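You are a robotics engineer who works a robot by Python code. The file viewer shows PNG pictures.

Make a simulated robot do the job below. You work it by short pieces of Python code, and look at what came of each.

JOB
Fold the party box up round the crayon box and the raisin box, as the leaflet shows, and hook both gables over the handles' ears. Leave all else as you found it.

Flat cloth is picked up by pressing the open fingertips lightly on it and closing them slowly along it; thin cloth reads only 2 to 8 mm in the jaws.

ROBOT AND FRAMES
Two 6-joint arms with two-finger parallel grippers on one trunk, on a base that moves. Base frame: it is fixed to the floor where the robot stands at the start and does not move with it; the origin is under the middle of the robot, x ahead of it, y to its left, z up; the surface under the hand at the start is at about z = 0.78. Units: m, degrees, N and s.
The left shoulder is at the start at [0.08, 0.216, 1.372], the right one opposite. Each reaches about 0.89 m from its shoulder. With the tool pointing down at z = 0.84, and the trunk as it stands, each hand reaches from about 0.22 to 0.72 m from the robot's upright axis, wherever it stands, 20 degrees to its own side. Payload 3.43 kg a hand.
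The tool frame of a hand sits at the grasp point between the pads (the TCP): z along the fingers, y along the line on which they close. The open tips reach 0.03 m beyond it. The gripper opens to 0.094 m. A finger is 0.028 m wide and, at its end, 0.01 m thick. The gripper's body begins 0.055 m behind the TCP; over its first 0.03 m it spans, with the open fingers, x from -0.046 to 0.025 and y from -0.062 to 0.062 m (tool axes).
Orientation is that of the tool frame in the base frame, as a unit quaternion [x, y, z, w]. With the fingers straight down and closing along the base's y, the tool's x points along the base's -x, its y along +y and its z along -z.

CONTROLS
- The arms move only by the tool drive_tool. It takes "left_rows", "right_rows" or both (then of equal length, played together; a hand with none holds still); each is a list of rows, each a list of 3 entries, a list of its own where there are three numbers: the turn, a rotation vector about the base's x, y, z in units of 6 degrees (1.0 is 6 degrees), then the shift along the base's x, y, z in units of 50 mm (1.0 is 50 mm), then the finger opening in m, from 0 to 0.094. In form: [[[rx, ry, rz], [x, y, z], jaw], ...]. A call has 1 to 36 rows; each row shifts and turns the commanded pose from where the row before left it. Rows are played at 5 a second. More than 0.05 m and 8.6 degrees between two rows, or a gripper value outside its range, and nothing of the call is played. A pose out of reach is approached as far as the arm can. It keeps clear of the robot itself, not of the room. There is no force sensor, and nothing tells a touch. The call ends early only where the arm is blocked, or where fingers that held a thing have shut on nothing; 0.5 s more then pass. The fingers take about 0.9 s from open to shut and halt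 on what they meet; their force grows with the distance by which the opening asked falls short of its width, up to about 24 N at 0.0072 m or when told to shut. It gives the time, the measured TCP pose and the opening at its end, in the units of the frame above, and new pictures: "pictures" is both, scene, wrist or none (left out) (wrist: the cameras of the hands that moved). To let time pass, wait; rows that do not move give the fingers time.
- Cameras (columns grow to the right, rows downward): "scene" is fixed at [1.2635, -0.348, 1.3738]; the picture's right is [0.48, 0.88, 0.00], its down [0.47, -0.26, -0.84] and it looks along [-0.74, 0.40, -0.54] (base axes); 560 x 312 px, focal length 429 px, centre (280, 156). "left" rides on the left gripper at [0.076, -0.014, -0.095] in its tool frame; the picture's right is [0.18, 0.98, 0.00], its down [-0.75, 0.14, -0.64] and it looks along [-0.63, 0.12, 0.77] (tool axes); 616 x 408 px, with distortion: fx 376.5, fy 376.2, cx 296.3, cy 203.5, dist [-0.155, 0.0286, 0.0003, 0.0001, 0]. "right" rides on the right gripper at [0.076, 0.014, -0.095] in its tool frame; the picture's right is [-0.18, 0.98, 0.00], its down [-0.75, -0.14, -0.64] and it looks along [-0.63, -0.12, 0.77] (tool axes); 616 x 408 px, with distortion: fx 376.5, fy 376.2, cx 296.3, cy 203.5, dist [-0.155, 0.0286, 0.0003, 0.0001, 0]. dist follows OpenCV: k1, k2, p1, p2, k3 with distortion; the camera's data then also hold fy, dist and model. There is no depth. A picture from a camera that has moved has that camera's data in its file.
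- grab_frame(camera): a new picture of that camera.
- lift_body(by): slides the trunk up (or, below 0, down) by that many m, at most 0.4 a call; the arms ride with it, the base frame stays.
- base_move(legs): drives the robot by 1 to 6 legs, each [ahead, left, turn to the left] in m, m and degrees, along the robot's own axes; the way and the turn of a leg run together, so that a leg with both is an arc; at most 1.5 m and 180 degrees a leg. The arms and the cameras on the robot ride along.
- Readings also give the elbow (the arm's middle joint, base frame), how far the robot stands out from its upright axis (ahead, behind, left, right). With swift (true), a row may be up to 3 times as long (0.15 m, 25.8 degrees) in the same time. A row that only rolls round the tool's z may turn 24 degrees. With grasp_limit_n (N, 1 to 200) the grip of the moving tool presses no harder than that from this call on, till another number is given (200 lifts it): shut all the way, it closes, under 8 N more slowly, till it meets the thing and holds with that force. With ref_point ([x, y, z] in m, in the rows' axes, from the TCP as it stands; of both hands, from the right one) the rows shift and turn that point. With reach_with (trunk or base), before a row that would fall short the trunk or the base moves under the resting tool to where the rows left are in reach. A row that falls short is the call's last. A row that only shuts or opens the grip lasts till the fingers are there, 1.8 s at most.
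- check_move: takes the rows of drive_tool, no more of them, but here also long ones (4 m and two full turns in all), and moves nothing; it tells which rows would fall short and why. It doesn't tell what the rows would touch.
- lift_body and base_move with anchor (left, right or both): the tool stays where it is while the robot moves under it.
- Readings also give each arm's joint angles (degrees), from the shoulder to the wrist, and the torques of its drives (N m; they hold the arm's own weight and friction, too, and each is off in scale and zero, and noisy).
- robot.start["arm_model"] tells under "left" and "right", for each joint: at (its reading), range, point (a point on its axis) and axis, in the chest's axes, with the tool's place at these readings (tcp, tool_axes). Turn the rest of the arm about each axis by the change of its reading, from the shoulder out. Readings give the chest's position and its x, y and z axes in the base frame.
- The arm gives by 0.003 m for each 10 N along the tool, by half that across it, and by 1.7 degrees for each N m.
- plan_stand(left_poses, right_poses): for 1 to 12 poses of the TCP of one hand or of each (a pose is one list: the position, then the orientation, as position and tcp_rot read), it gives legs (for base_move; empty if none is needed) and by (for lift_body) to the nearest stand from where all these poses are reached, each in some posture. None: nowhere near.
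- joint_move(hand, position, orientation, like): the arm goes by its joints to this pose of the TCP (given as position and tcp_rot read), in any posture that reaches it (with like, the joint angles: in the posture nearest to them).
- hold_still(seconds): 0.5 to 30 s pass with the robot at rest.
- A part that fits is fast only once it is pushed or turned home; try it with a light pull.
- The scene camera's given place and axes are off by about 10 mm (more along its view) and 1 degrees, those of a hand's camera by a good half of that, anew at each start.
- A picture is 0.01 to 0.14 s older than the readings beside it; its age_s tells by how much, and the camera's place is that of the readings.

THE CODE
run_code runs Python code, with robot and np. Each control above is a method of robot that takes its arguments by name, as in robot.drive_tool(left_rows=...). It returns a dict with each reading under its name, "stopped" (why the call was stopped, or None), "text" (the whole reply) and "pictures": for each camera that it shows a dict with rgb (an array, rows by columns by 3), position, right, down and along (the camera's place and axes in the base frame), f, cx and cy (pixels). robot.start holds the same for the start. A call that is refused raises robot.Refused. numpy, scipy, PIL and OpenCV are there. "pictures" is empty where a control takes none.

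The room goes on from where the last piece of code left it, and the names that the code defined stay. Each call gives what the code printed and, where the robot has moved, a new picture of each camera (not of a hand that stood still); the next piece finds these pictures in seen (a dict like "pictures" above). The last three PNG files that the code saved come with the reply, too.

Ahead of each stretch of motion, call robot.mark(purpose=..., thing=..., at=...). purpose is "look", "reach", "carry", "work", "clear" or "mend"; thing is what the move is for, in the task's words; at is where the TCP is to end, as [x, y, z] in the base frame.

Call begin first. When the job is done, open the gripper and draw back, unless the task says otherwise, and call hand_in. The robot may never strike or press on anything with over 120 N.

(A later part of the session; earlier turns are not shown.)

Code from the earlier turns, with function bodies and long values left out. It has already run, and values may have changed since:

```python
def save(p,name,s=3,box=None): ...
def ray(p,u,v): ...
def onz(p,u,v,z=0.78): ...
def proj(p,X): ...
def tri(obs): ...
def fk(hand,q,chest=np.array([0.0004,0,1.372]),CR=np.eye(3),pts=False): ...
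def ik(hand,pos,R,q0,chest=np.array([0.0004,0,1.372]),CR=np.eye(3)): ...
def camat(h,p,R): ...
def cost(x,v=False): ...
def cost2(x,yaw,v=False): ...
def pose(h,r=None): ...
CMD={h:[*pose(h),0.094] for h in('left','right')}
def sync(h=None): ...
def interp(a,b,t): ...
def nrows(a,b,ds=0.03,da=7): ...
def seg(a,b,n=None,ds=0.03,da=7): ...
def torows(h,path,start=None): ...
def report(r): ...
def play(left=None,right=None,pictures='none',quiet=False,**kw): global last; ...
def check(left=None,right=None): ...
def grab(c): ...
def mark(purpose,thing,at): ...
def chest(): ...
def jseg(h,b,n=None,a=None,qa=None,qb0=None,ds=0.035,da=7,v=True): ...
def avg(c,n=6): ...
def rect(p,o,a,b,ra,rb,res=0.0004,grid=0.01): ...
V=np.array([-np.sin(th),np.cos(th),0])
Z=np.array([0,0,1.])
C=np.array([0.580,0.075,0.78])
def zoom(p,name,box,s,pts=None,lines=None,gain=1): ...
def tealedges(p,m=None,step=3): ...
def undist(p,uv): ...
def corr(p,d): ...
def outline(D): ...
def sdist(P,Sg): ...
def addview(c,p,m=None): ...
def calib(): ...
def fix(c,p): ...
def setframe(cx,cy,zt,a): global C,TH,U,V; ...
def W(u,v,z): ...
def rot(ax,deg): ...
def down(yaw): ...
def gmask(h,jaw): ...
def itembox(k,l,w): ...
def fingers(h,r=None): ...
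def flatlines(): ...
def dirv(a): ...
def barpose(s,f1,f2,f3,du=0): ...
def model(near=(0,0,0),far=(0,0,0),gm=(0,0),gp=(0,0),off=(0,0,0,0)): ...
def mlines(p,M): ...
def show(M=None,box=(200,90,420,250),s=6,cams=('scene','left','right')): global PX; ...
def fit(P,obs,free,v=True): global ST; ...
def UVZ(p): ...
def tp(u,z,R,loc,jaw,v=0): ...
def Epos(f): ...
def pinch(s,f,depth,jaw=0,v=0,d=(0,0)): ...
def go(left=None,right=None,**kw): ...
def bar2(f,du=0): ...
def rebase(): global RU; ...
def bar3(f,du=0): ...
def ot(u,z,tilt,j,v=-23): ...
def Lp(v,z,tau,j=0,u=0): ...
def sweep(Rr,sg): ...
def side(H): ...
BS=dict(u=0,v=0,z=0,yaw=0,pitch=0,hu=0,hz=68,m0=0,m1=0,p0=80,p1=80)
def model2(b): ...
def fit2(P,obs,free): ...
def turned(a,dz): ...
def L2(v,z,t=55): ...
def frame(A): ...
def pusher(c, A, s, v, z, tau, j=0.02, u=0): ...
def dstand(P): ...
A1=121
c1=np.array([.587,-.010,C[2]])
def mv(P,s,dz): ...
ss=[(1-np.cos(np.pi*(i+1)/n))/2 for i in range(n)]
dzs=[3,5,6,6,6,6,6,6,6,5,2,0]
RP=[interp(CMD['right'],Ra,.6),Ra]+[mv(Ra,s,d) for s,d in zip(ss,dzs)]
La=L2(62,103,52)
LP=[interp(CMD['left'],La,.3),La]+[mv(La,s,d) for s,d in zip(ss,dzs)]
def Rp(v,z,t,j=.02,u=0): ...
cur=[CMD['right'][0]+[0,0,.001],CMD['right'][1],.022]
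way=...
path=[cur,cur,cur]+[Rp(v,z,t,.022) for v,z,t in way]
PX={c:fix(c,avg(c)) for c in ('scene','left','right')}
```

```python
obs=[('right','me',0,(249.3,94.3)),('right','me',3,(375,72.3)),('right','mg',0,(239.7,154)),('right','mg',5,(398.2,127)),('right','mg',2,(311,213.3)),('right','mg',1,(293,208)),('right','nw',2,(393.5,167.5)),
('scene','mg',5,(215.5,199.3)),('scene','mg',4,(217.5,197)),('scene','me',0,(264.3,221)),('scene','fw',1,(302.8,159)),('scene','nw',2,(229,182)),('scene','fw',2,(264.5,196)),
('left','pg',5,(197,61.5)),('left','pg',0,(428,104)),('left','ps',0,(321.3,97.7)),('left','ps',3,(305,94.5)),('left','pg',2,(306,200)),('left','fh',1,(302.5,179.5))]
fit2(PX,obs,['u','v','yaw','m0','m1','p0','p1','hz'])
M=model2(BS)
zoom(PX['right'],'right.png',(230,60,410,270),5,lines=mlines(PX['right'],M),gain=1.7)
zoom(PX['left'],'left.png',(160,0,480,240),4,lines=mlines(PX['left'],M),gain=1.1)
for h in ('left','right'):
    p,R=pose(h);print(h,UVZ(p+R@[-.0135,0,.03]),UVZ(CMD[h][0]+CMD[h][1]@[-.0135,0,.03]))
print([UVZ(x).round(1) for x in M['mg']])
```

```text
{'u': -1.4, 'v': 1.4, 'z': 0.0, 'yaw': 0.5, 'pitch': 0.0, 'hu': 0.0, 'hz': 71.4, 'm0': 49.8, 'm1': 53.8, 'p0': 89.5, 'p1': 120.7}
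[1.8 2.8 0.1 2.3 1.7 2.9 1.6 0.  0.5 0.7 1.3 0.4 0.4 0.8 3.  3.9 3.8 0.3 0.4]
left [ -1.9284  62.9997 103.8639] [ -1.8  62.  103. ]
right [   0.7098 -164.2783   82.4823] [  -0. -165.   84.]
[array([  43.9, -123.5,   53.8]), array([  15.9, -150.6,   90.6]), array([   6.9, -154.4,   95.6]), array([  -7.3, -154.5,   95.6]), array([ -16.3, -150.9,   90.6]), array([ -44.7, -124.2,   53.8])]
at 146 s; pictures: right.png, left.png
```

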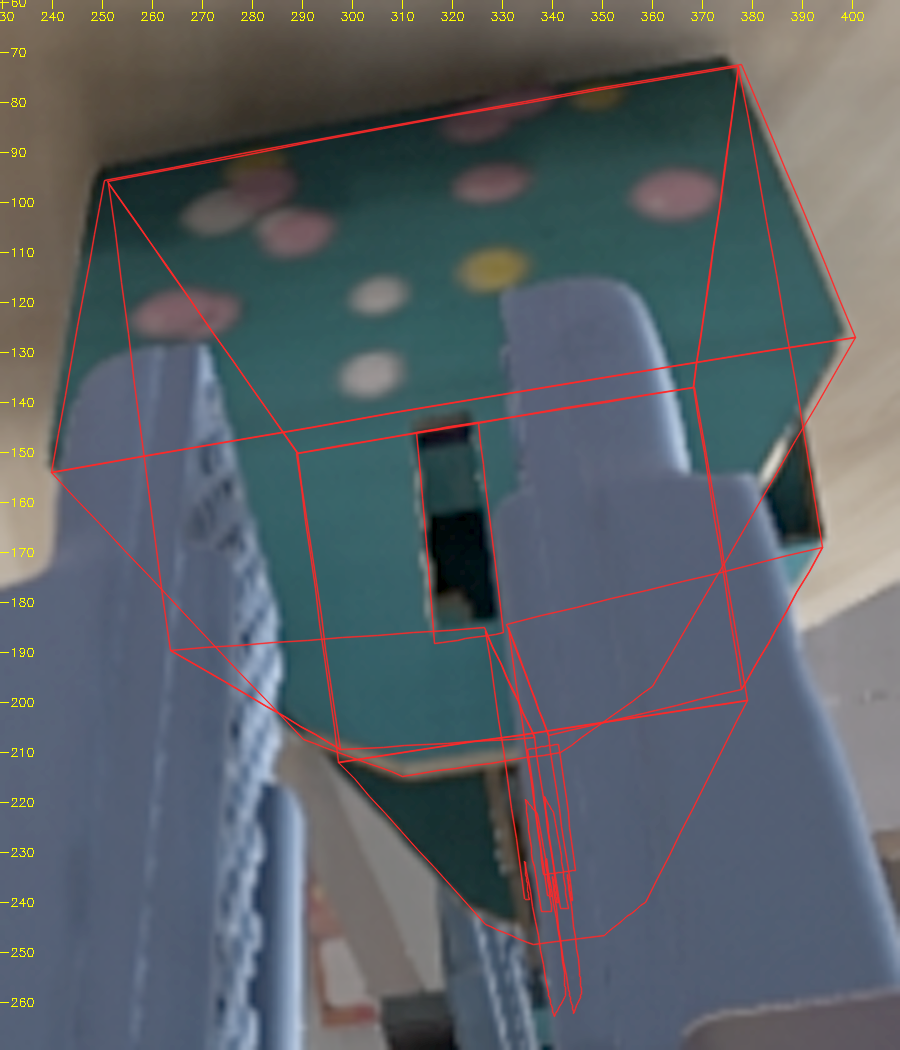

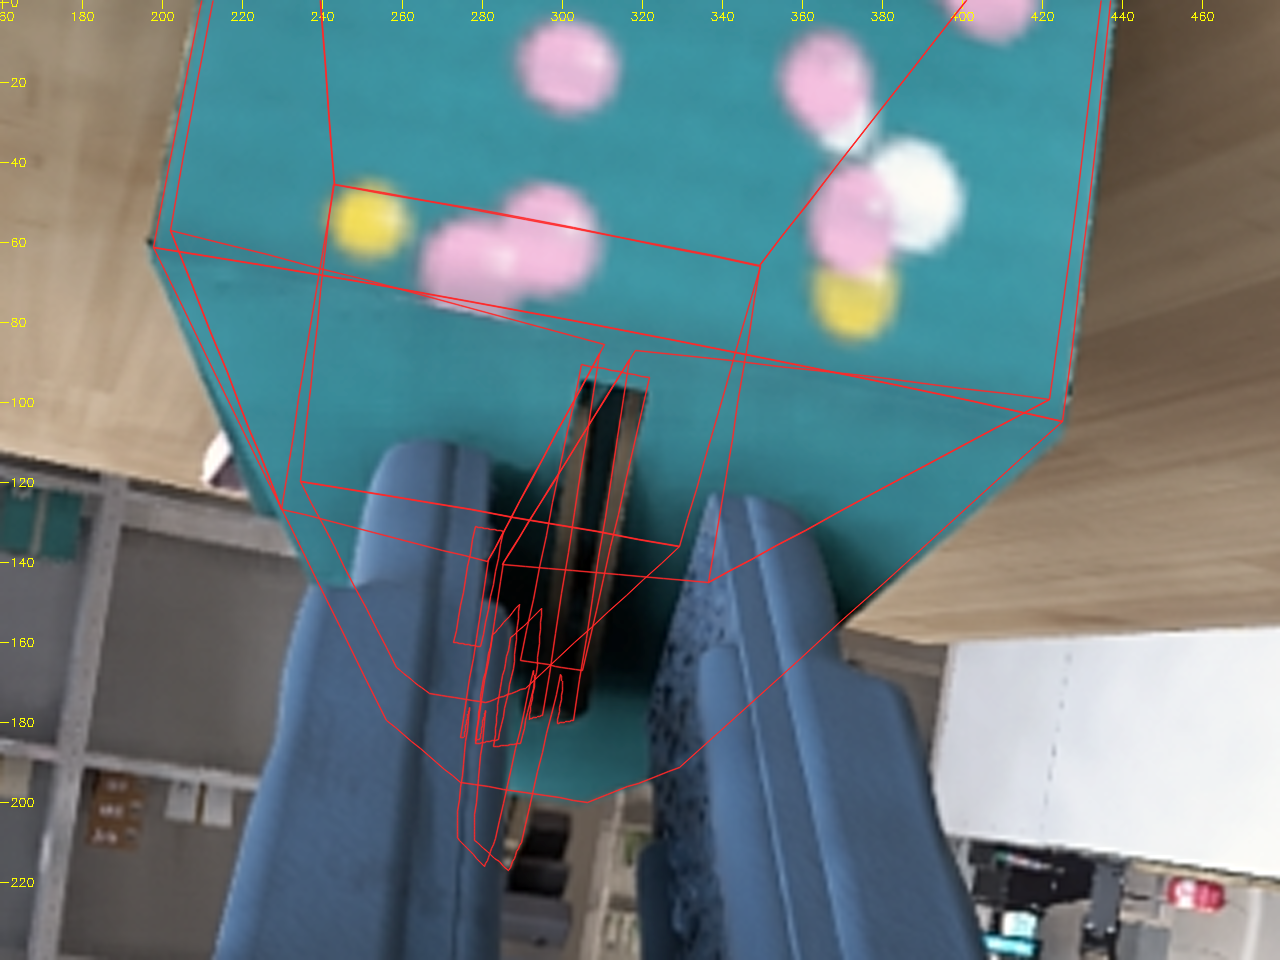

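```python
Lh=CMD['left']
LPp=[[Lh[0],Lh[1],j] for j in (.014,.008,0,0,0,0)]
def arcP(a,r=97.5): return 79+r*np.cos(np.radians(a)),.8+r*np.sin(np.radians(a))
RPp=[Rp(v,z,44,.022,-.5) for v,z in((161,81.5),(157,79),(153,77),(150,76),(147,75.5),(144,76))]
RPp+=[Rp(*arcP(a,98),44-(a-50)*.1,.022,-.5) for a in (53,58,64,70,76,81,84)]
mark('work','gable',RPp[-1][0])
go(LPp,RPp)
BS.update(m0=80,m1=93)
def look():
    global PX
    PX={c:fix(c,avg(c)) for c in ('scene','left','right')}
    zoom(PX['scene'],'scene.png',(205,125,315,230),9,gain=1.5)
    zoom(PX['right'],'right.png',(180,20,440,250),4,gain=1.7)
    zoom(PX['left'],'left.png',(180,20,440,250),4,gain=1.3)
    for h in ('left','right'):
        p,R=pose(h);print(h,UVZ(p+R@[-.0135,0,.03]).round(1),UVZ(CMD[h][0]+CMD[h][1]@[-.0135,0,.03]).round(1))
look()
```

```text
t 149.2 stopped None
left [0.5366 0.0705 0.8913] err mm [-0.5  0.9  0.7] deg 0.3 jaw 0.0037 [2.8, -17.4, 0.0, 109.4, 47.8, -69.6, -70.0] [-0.05, 3.16, -0.14, 8.17, 0.67, 0.16, -0.06]
right [ 0.6471 -0.1122  0.8922] err mm [-0.8  0.1  0.1] deg 0.8 jaw 0.0217 [-0.6, 25.6, 0.0, 63.5, 36.9, -108.4, -114.1] [-0.28, 16.22, 1.25, 5.46, 0.76, -0.35, 0.02]
left [ -1.8  63.  103.6] [ -1.8  62.  103. ]
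right [ -0.8 -88.6  98.7] [ -0.5 -89.2  98.3]
at 149 s; pictures: scene, right, left, scene.png, right.png, left.png
```

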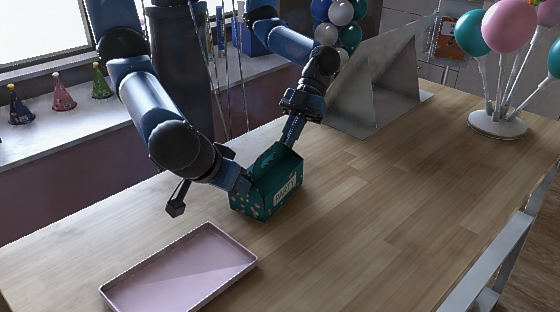

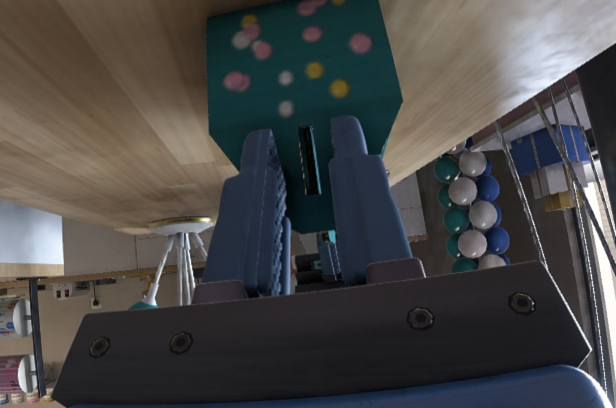

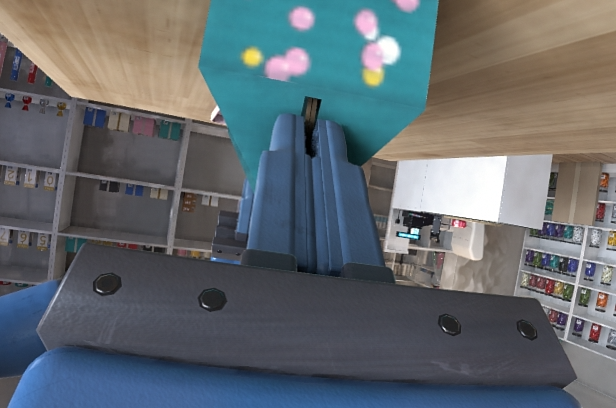

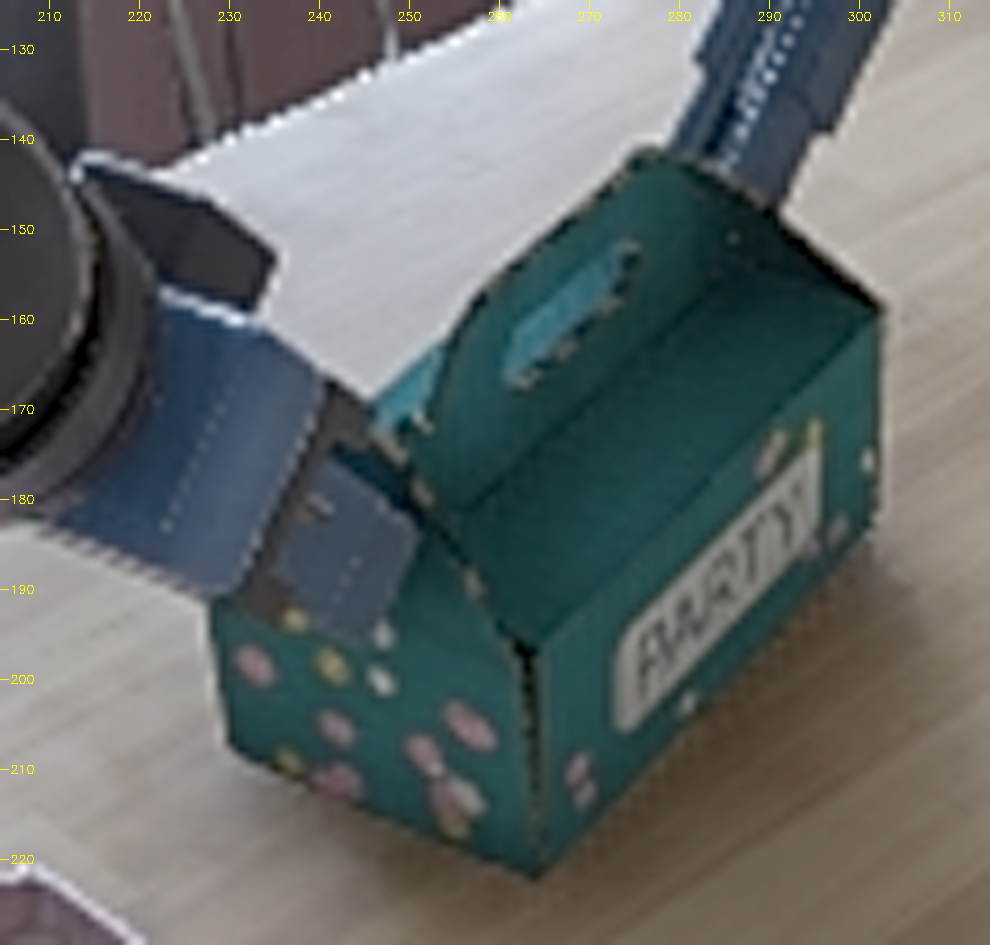

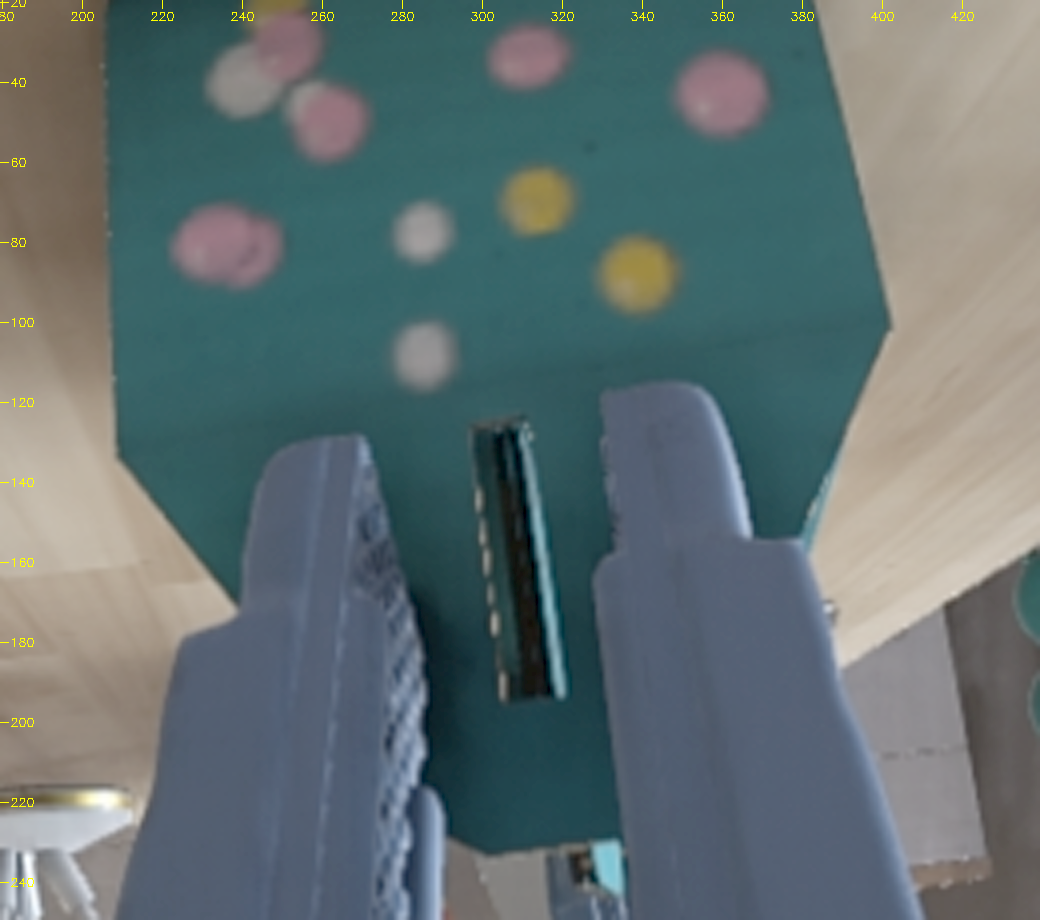

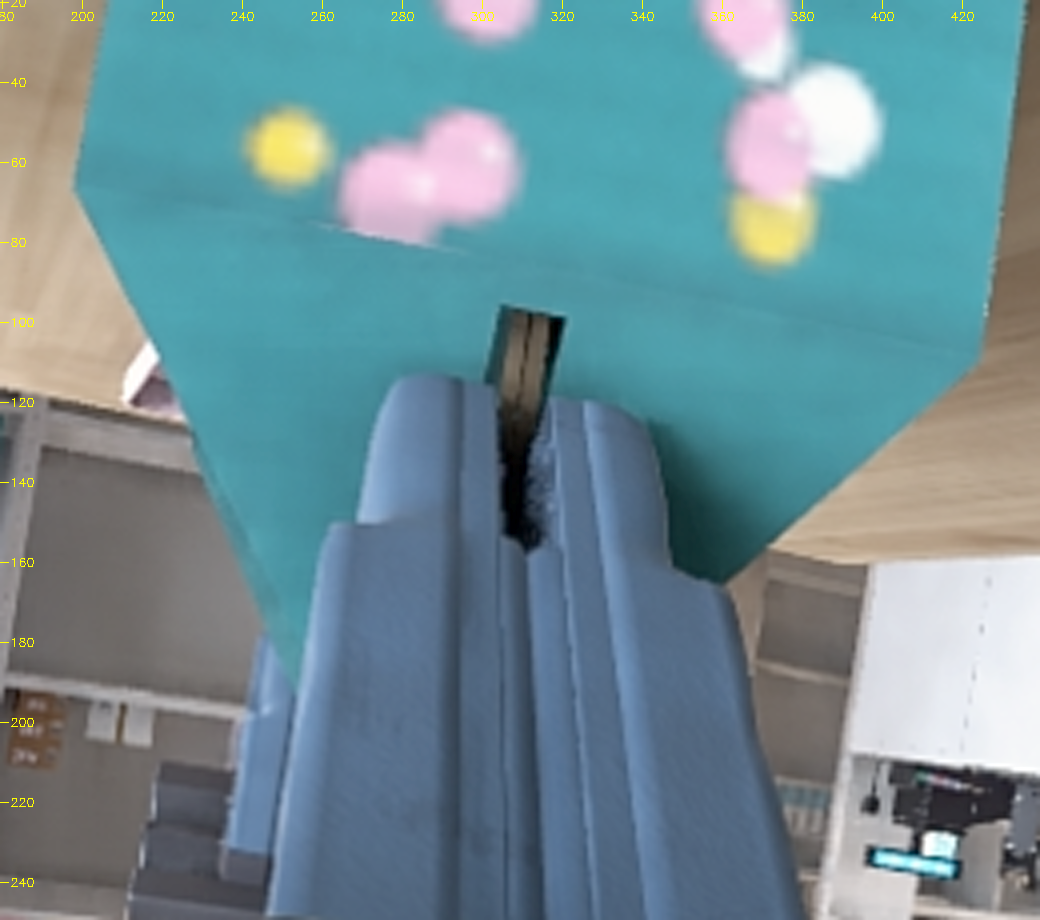

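```python
L0=[CMD['left'][0].copy(),CMD['left'][1].copy(),0]
def Ld(dz,dv=0,j=0): return [L0[0]+(Z*dz+V*dv)/1000,L0[1],j]
LPp=[Ld(d) for d in (-2,-4,-5,-6,-6.5,-6.5)]
RPp=[Rp(v,z,40.6,.022,-.5) for v,z in((86,98.4),(82,98.4),(78,98.3),(74,97.8),(71,97),(68.5,96.2))]
mark('work','gable',RPp[-1][0])
go(LPp,RPp)
look()
```

```text
t 150.8 stopped None
left [0.5372 0.0715 0.8874] err mm [0.1 1.9 3.3] deg 0.1 jaw 0.0037 [2.8, -17.4, 0.0, 108.7, 48.1, -68.9, -70.6] [-0.37, 0.85, 0.03, 5.32, -0.04, -0.19, 0.06]
right [ 0.6382 -0.0943  0.8907] err mm [1.  0.2 0.7] deg 0.6 jaw 0.0217 [-2.7, 23.8, 0.0, 66.1, 37.5, -107.7, -111.8] [-0.69, 14.92, 1.28, 5.79, 0.84, -0.43, 0.05]
left [-0.7 63.5 99.8] [-1.8 62.  96.5]
right [  0.7 -68.8  97.1] [ -0.5 -68.5  96.2]
at 151 s; pictures: scene, right, left, scene.png, right.png, left.png
```

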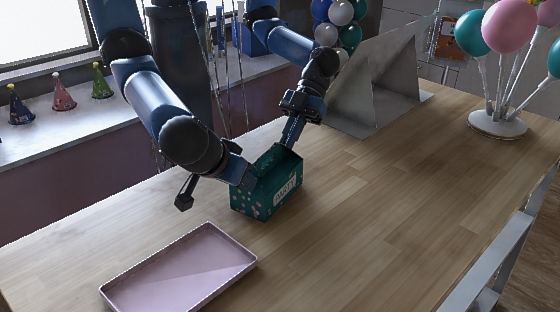

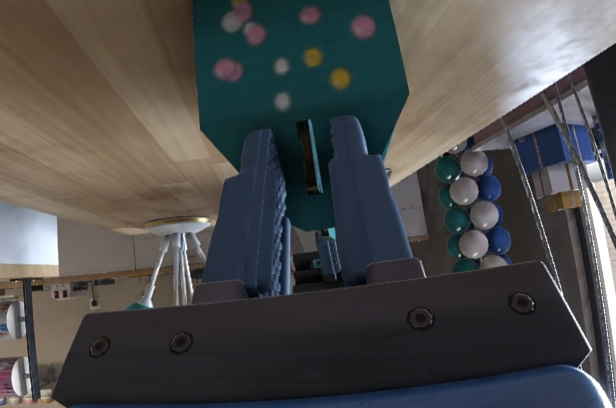

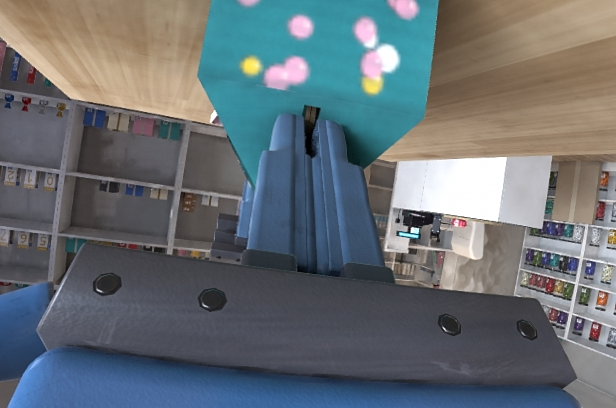

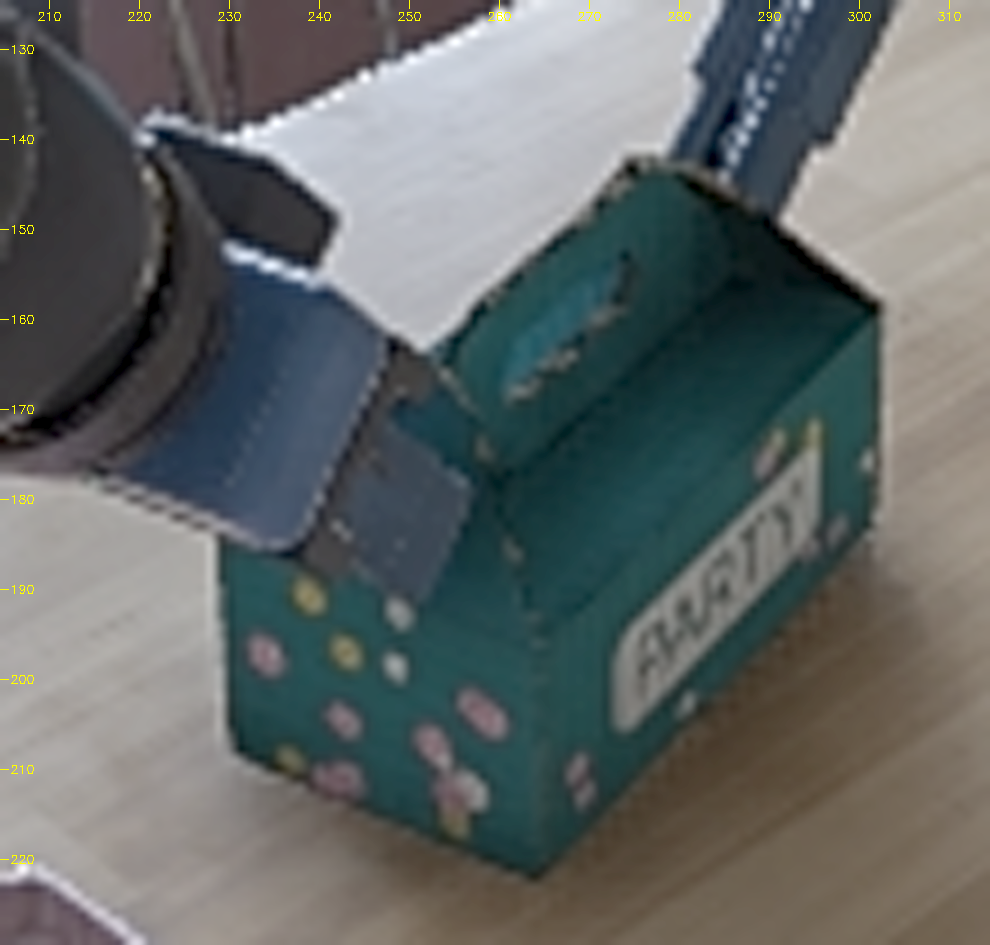

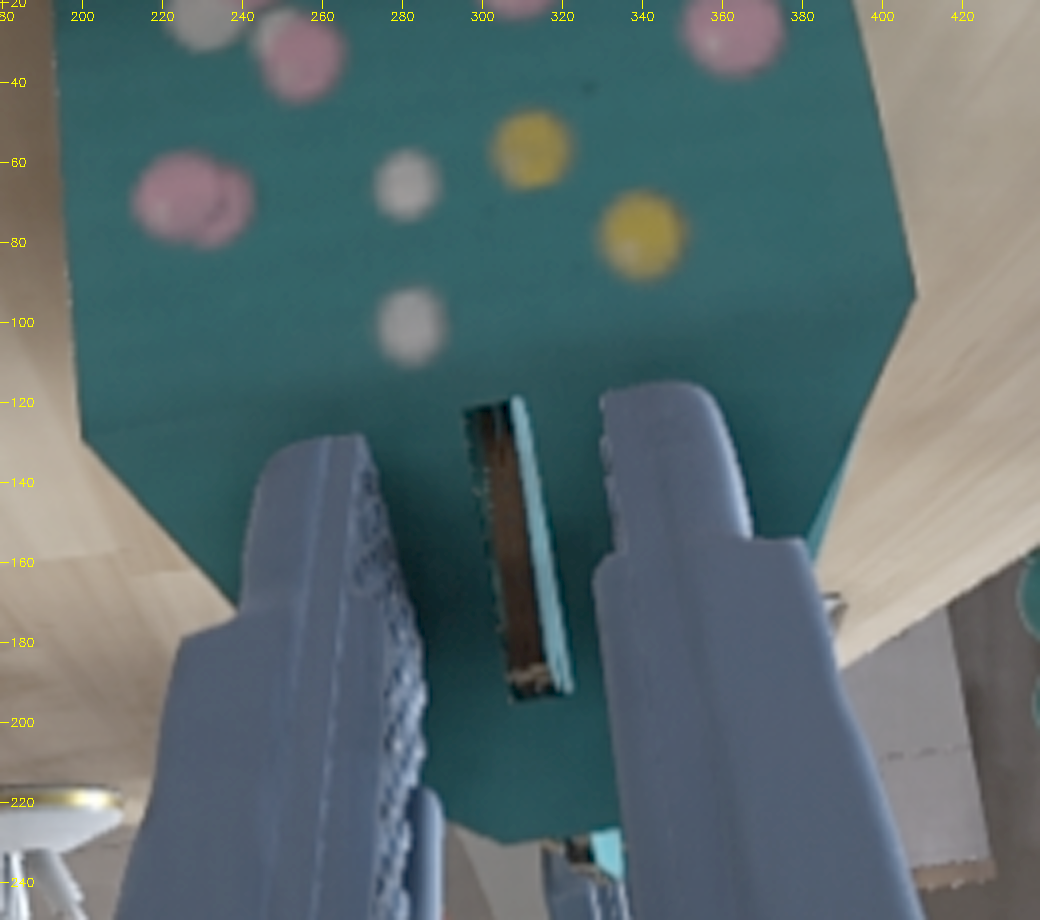

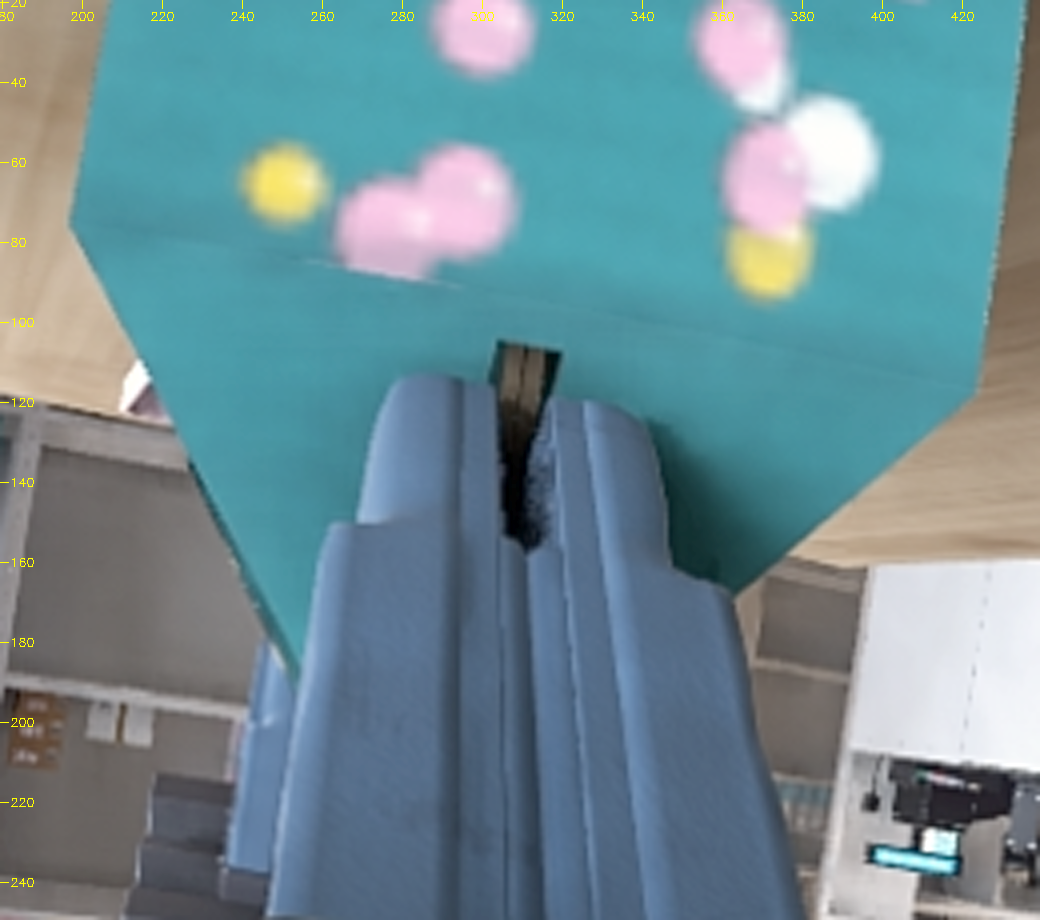

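```python
BS.update(m0=89.5,m1=110,hz=67.5,p1=123)
obs=[('right','mg',0,(199.8,129.5)),('right','mg',5,(408.5,93.5)),('right','mg',2,(304.5,230.3)),
('left','pg',5,(196.7,75)),('left','pg',0,(423.5,117.5)),('scene','me',0,(264.3,221.5)),('scene','fw',1,(302.8,159))]
fit2(PX,obs,['u','v','yaw','m1'])
LPp=[Ld(d) for d in (-7,-7.5,-7.5,-7.5)]
RPp=[Rp(v,z,40.6,.022,-.5) for v,z in((66.5,95.4),(64.5,94.4),(63,93.5),(61.5,92.6))]
go(LPp,RPp)
look()
```

```text
{'u': -0.7, 'v': 0.7, 'z': 0.0, 'yaw': 0.5, 'pitch': 0.0, 'hu': 0.0, 'hz': 67.5, 'm0': 89.5, 'm1': 115.4, 'p0': 89.5, 'p1': 123.0}
[1.4 0.9 0.7 4.7 5.2 0.7 1.1]
t 151.8 stopped None
left [0.5382 0.0713 0.887 ] err mm [1.1 1.7 3.9] deg 0.1 jaw 0.0037 [2.8, -17.4, 0.0, 108.4, 48.2, -68.8, -70.9] [0.24, 0.48, -0.34, 4.79, 0.09, -0.07, 0.06]
right [ 0.6333 -0.0894  0.8871] err mm [-0.3 -0.9  0.7] deg 0.6 jaw 0.0215 [-3.3, 23.1, 0.0, 66.4, 37.7, -107.1, -111.4] [-1.68, 13.65, 1.23, 5.41, 0.98, -0.52, 0.09]
left [ 0.1 62.9 99.4] [-1.8 62.  95.5]
right [ -1.  -62.   93.5] [ -0.5 -61.5  92.6]
at 152 s; pictures: scene, right, scene.png, right.png, left.png
```

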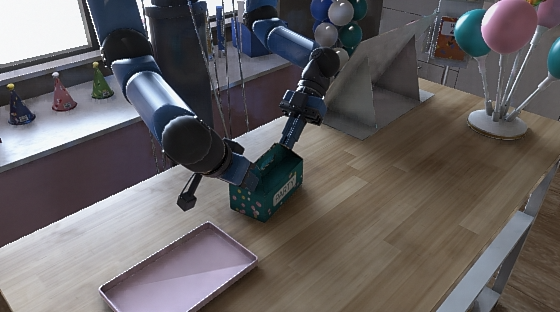

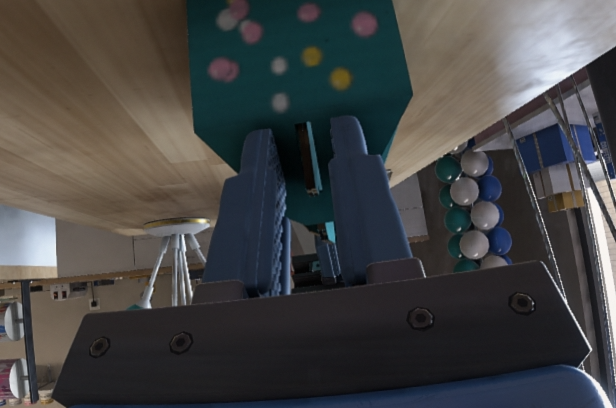

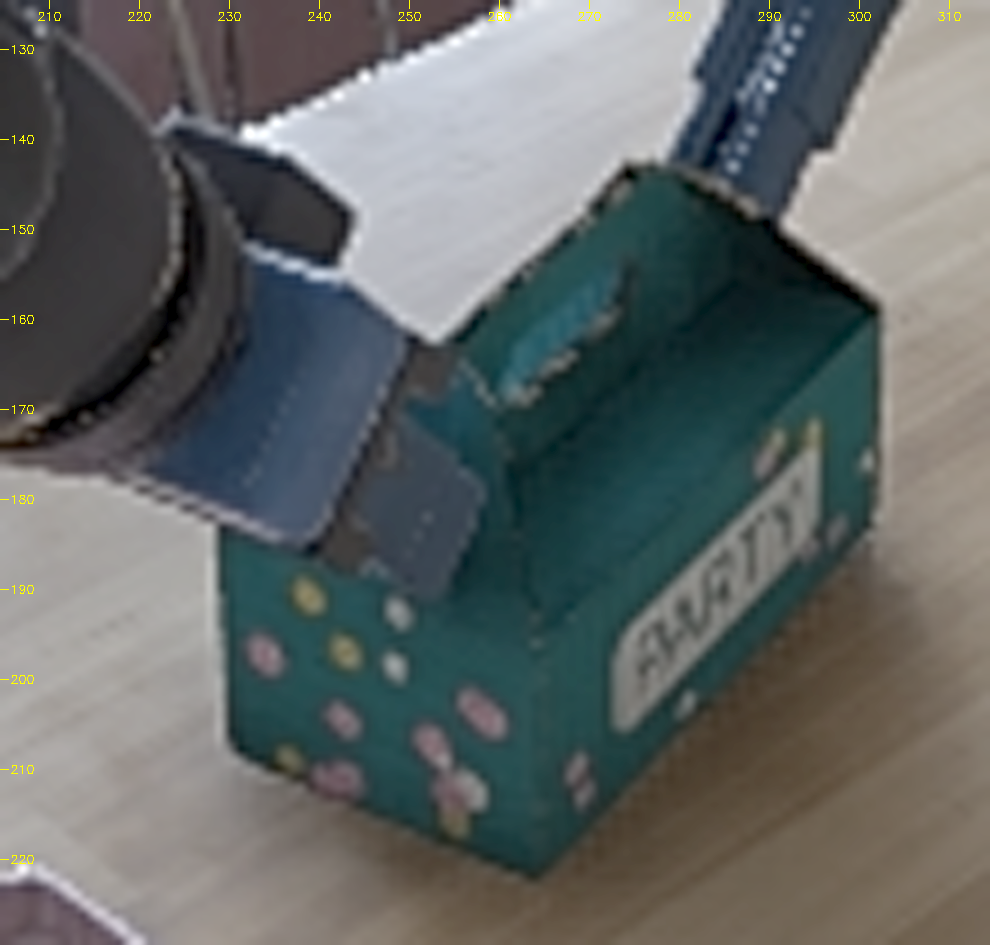

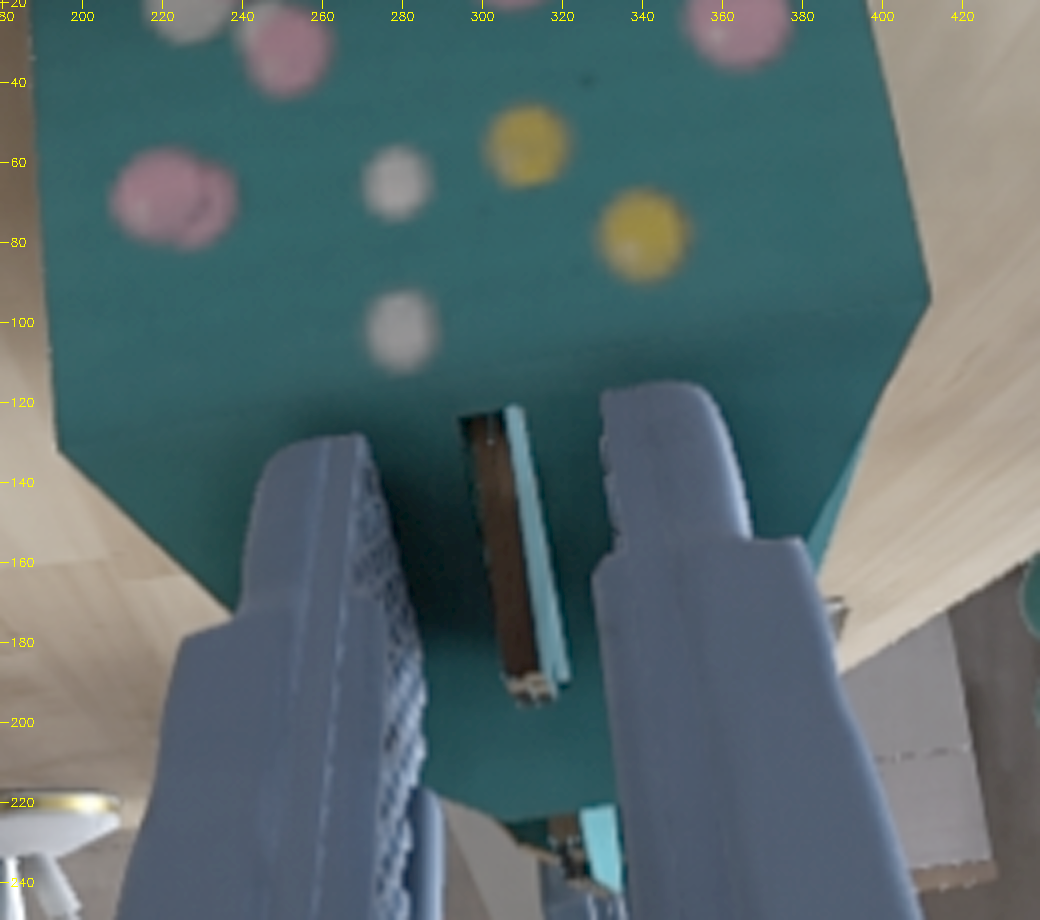

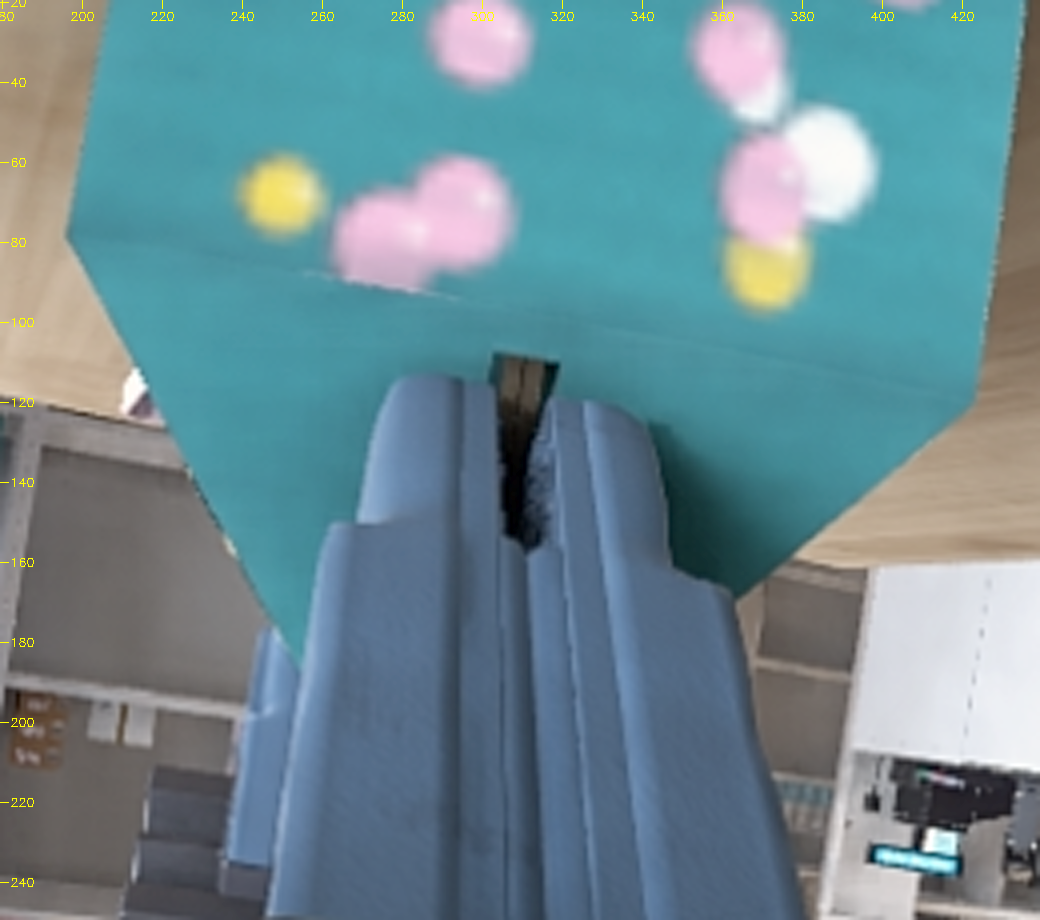

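```python
obs=[('right','mg',0,(193.7,132)),('right','mg',5,(412.3,94.5)),('right','mg',2,(305,224.3)),
('left','pg',5,(196,78)),('left','pg',0,(423,120)),('scene','me',0,(264.3,221.5)),('scene','fw',1,(302.8,159))]
fit2(PX,obs,['u','v','yaw','m1'])
if BS['m1']>122:
    LPp=[Ld(-5),Ld(-2.5),Ld(-1),Ld(-1,0,.022),Ld(-1,0,.022)]
    mark('work','handles',LPp[-1][0])
    go(LPp)
    look()
```

```text
{'u': -1.0, 'v': -0.7, 'z': 0.0, 'yaw': 0.6, 'pitch': 0.0, 'hu': 0.0, 'hz': 67.5, 'm0': 89.5, 'm1': 130.1, 'p0': 89.5, 'p1': 123.0}
[2.8 0.9 0.4 3.1 3.7 0.8 1.5]
t 153.3 stopped None
left [0.5383 0.0714 0.8907] err mm [1.2 1.8 1.1] deg 0.3 jaw 0.0216 [2.7, -17.4, 0.0, 109.3, 47.8, -69.4, -70.0] [-0.5, 3.68, -0.22, 7.15, 0.94, 0.33, 0.02]
right [ 0.6346 -0.0895  0.8879] err mm [ 1.  -1.   1.5] deg 0.7 jaw 0.0218 [-3.3, 23.2, 0.0, 66.4, 37.7, -107.2, -111.4] [-1.48, 13.5, 1.13, 5.1, 0.81, -0.36, 0.01]
left [  0.3  62.9 103. ] [ -1.8  62.  102. ]
right [  0.1 -62.8  94.3] [ -0.5 -61.5  92.6]
at 153 s; pictures: scene, left, scene.png, right.png, left.png
```

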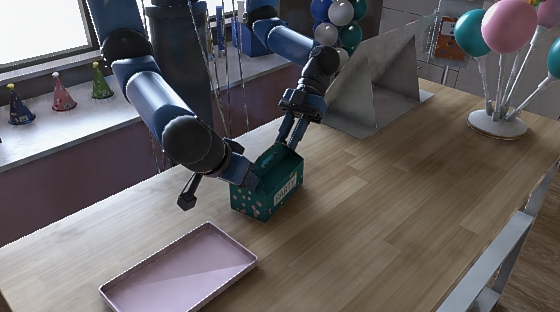

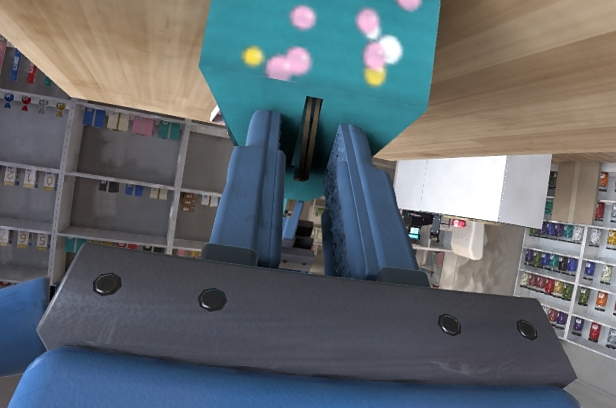

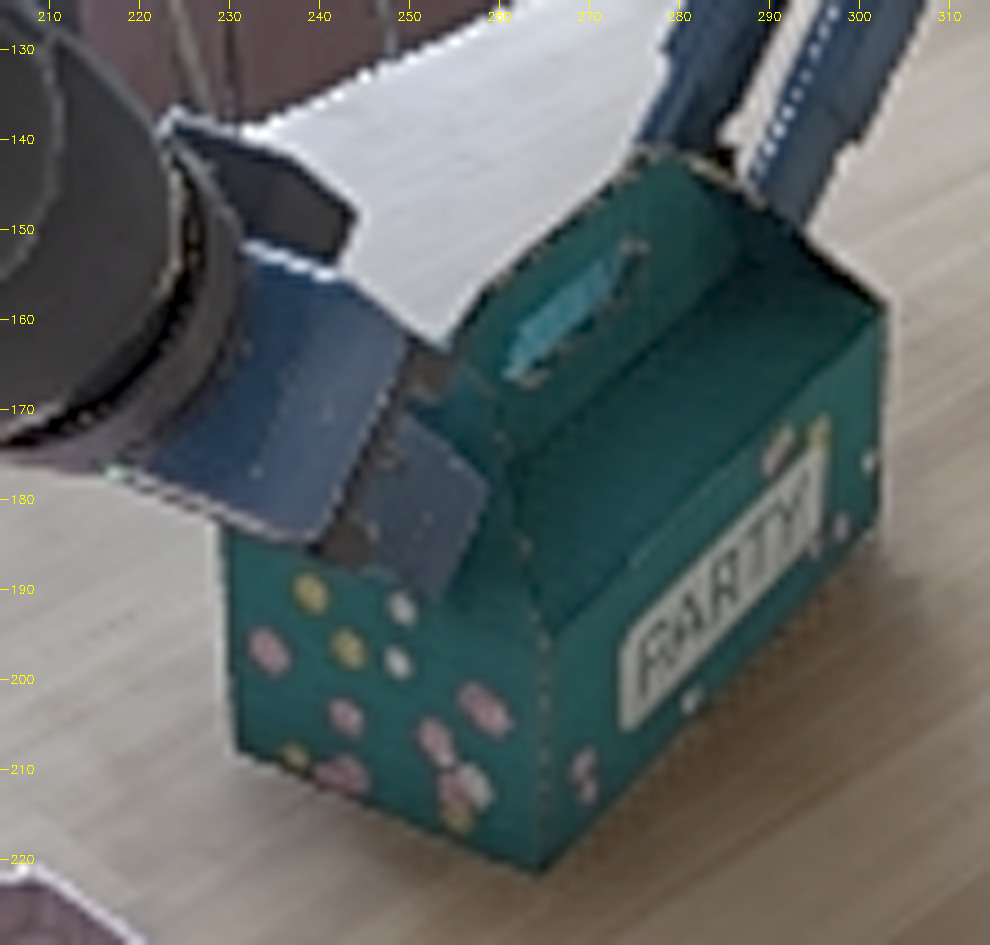

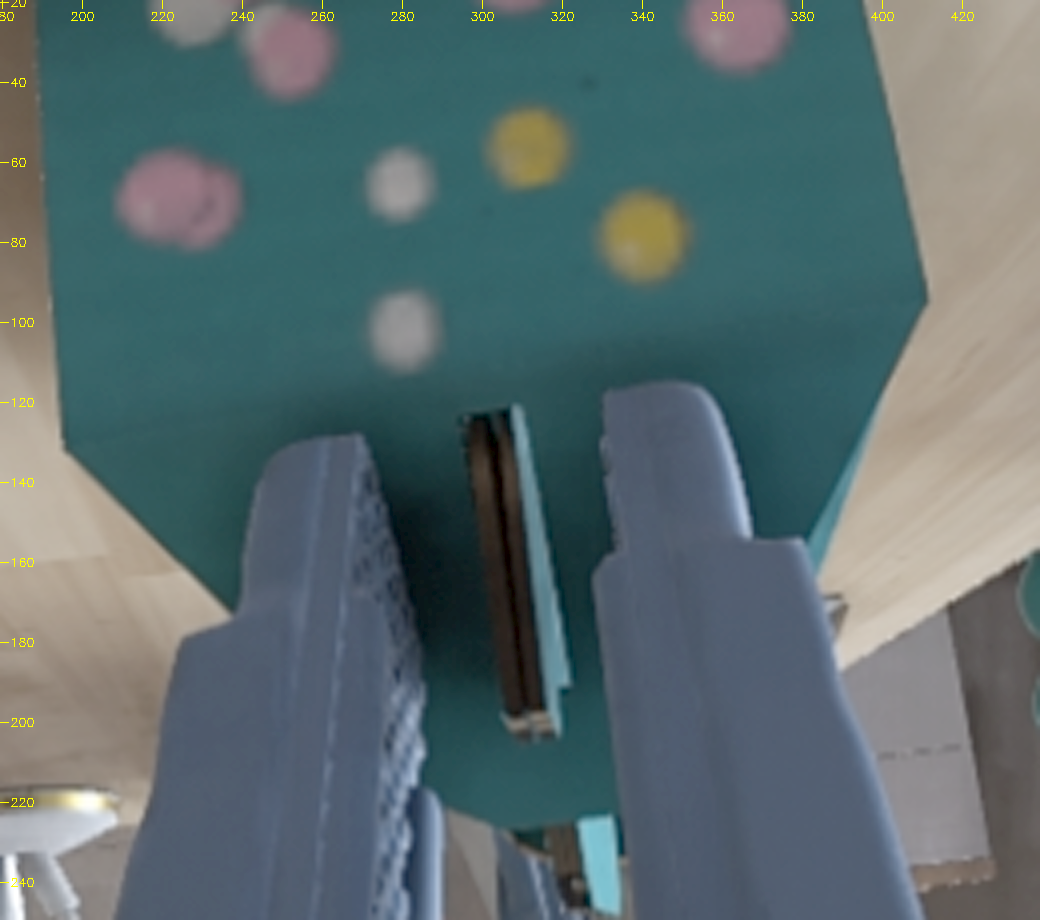

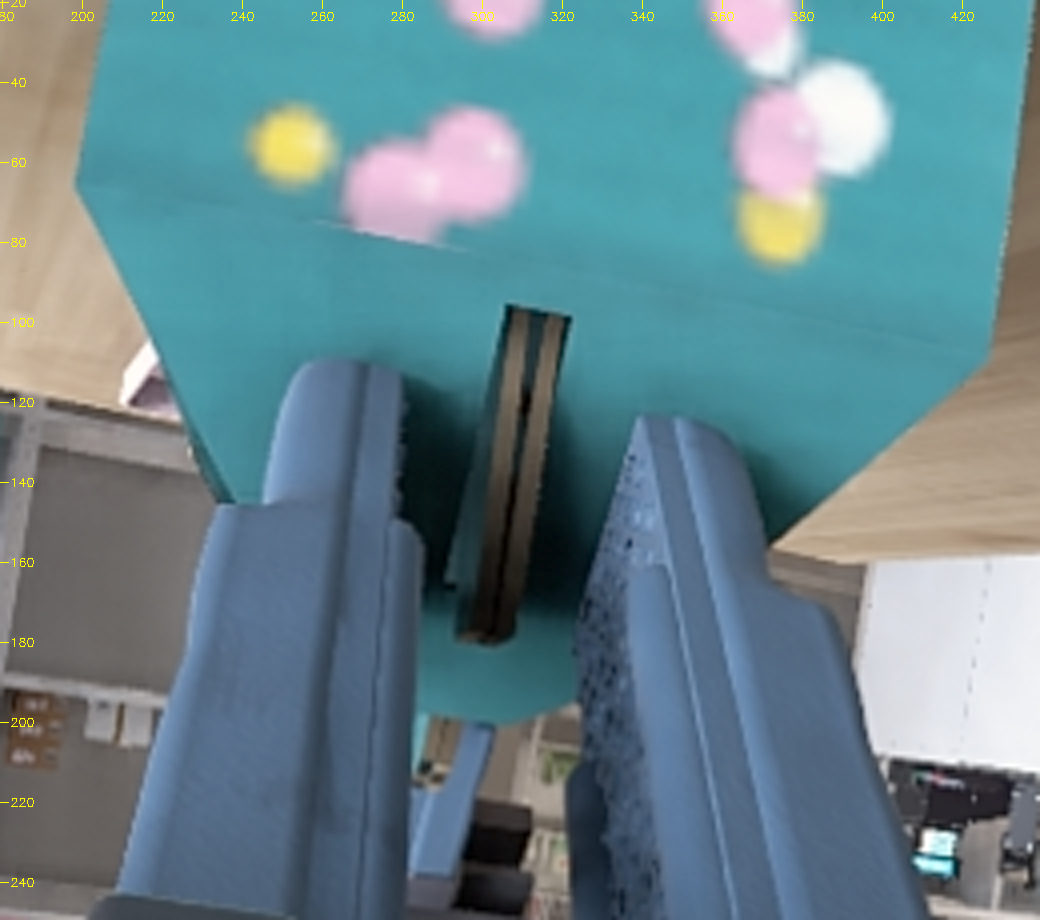

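```python
Lb=list(CMD['left']);Rb=list(CMD['right'])
def back(P,d,j): return [P[0]-P[1][:,2]*d/1000,P[1],j]
ds=(1.5,4,8,14,20)
LPp=[back(Lb,d,.022+.0012*d) for d in ds];RPp=[back(Rb,d*1.2,.022+.0012*d) for d in ds]
mark('clear','gables',RPp[-1][0])
go(LPp,RPp)
look()
```

```text
t 154.8 stopped None
left [0.5301 0.0842 0.9028] err mm [1.1 1.1 0.9] deg 0.2 jaw 0.0453 [6.0, -18.7, 0.0, 112.4, 48.3, -73.0, -70.9] [-0.3, 3.3, -0.13, 7.78, 0.71, 0.26, -0.03]
right [ 0.6408 -0.1032  0.9045] err mm [-0.8 -1.3 -0.1] deg 0.6 jaw 0.0458 [-1.8, 24.0, 0.0, 68.3, 37.6, -110.1, -111.1] [-0.25, 15.95, 1.2, 5.36, 0.63, -0.33, -0.01]
left [ -0.2  78.1 115.2] [ -1.8  77.8 114.3]
right [ -1.6 -77.8 110.8] [ -0.5 -77.1 110.8]
at 155 s; pictures: scene, right, left, scene.png, right.png, left.png
```

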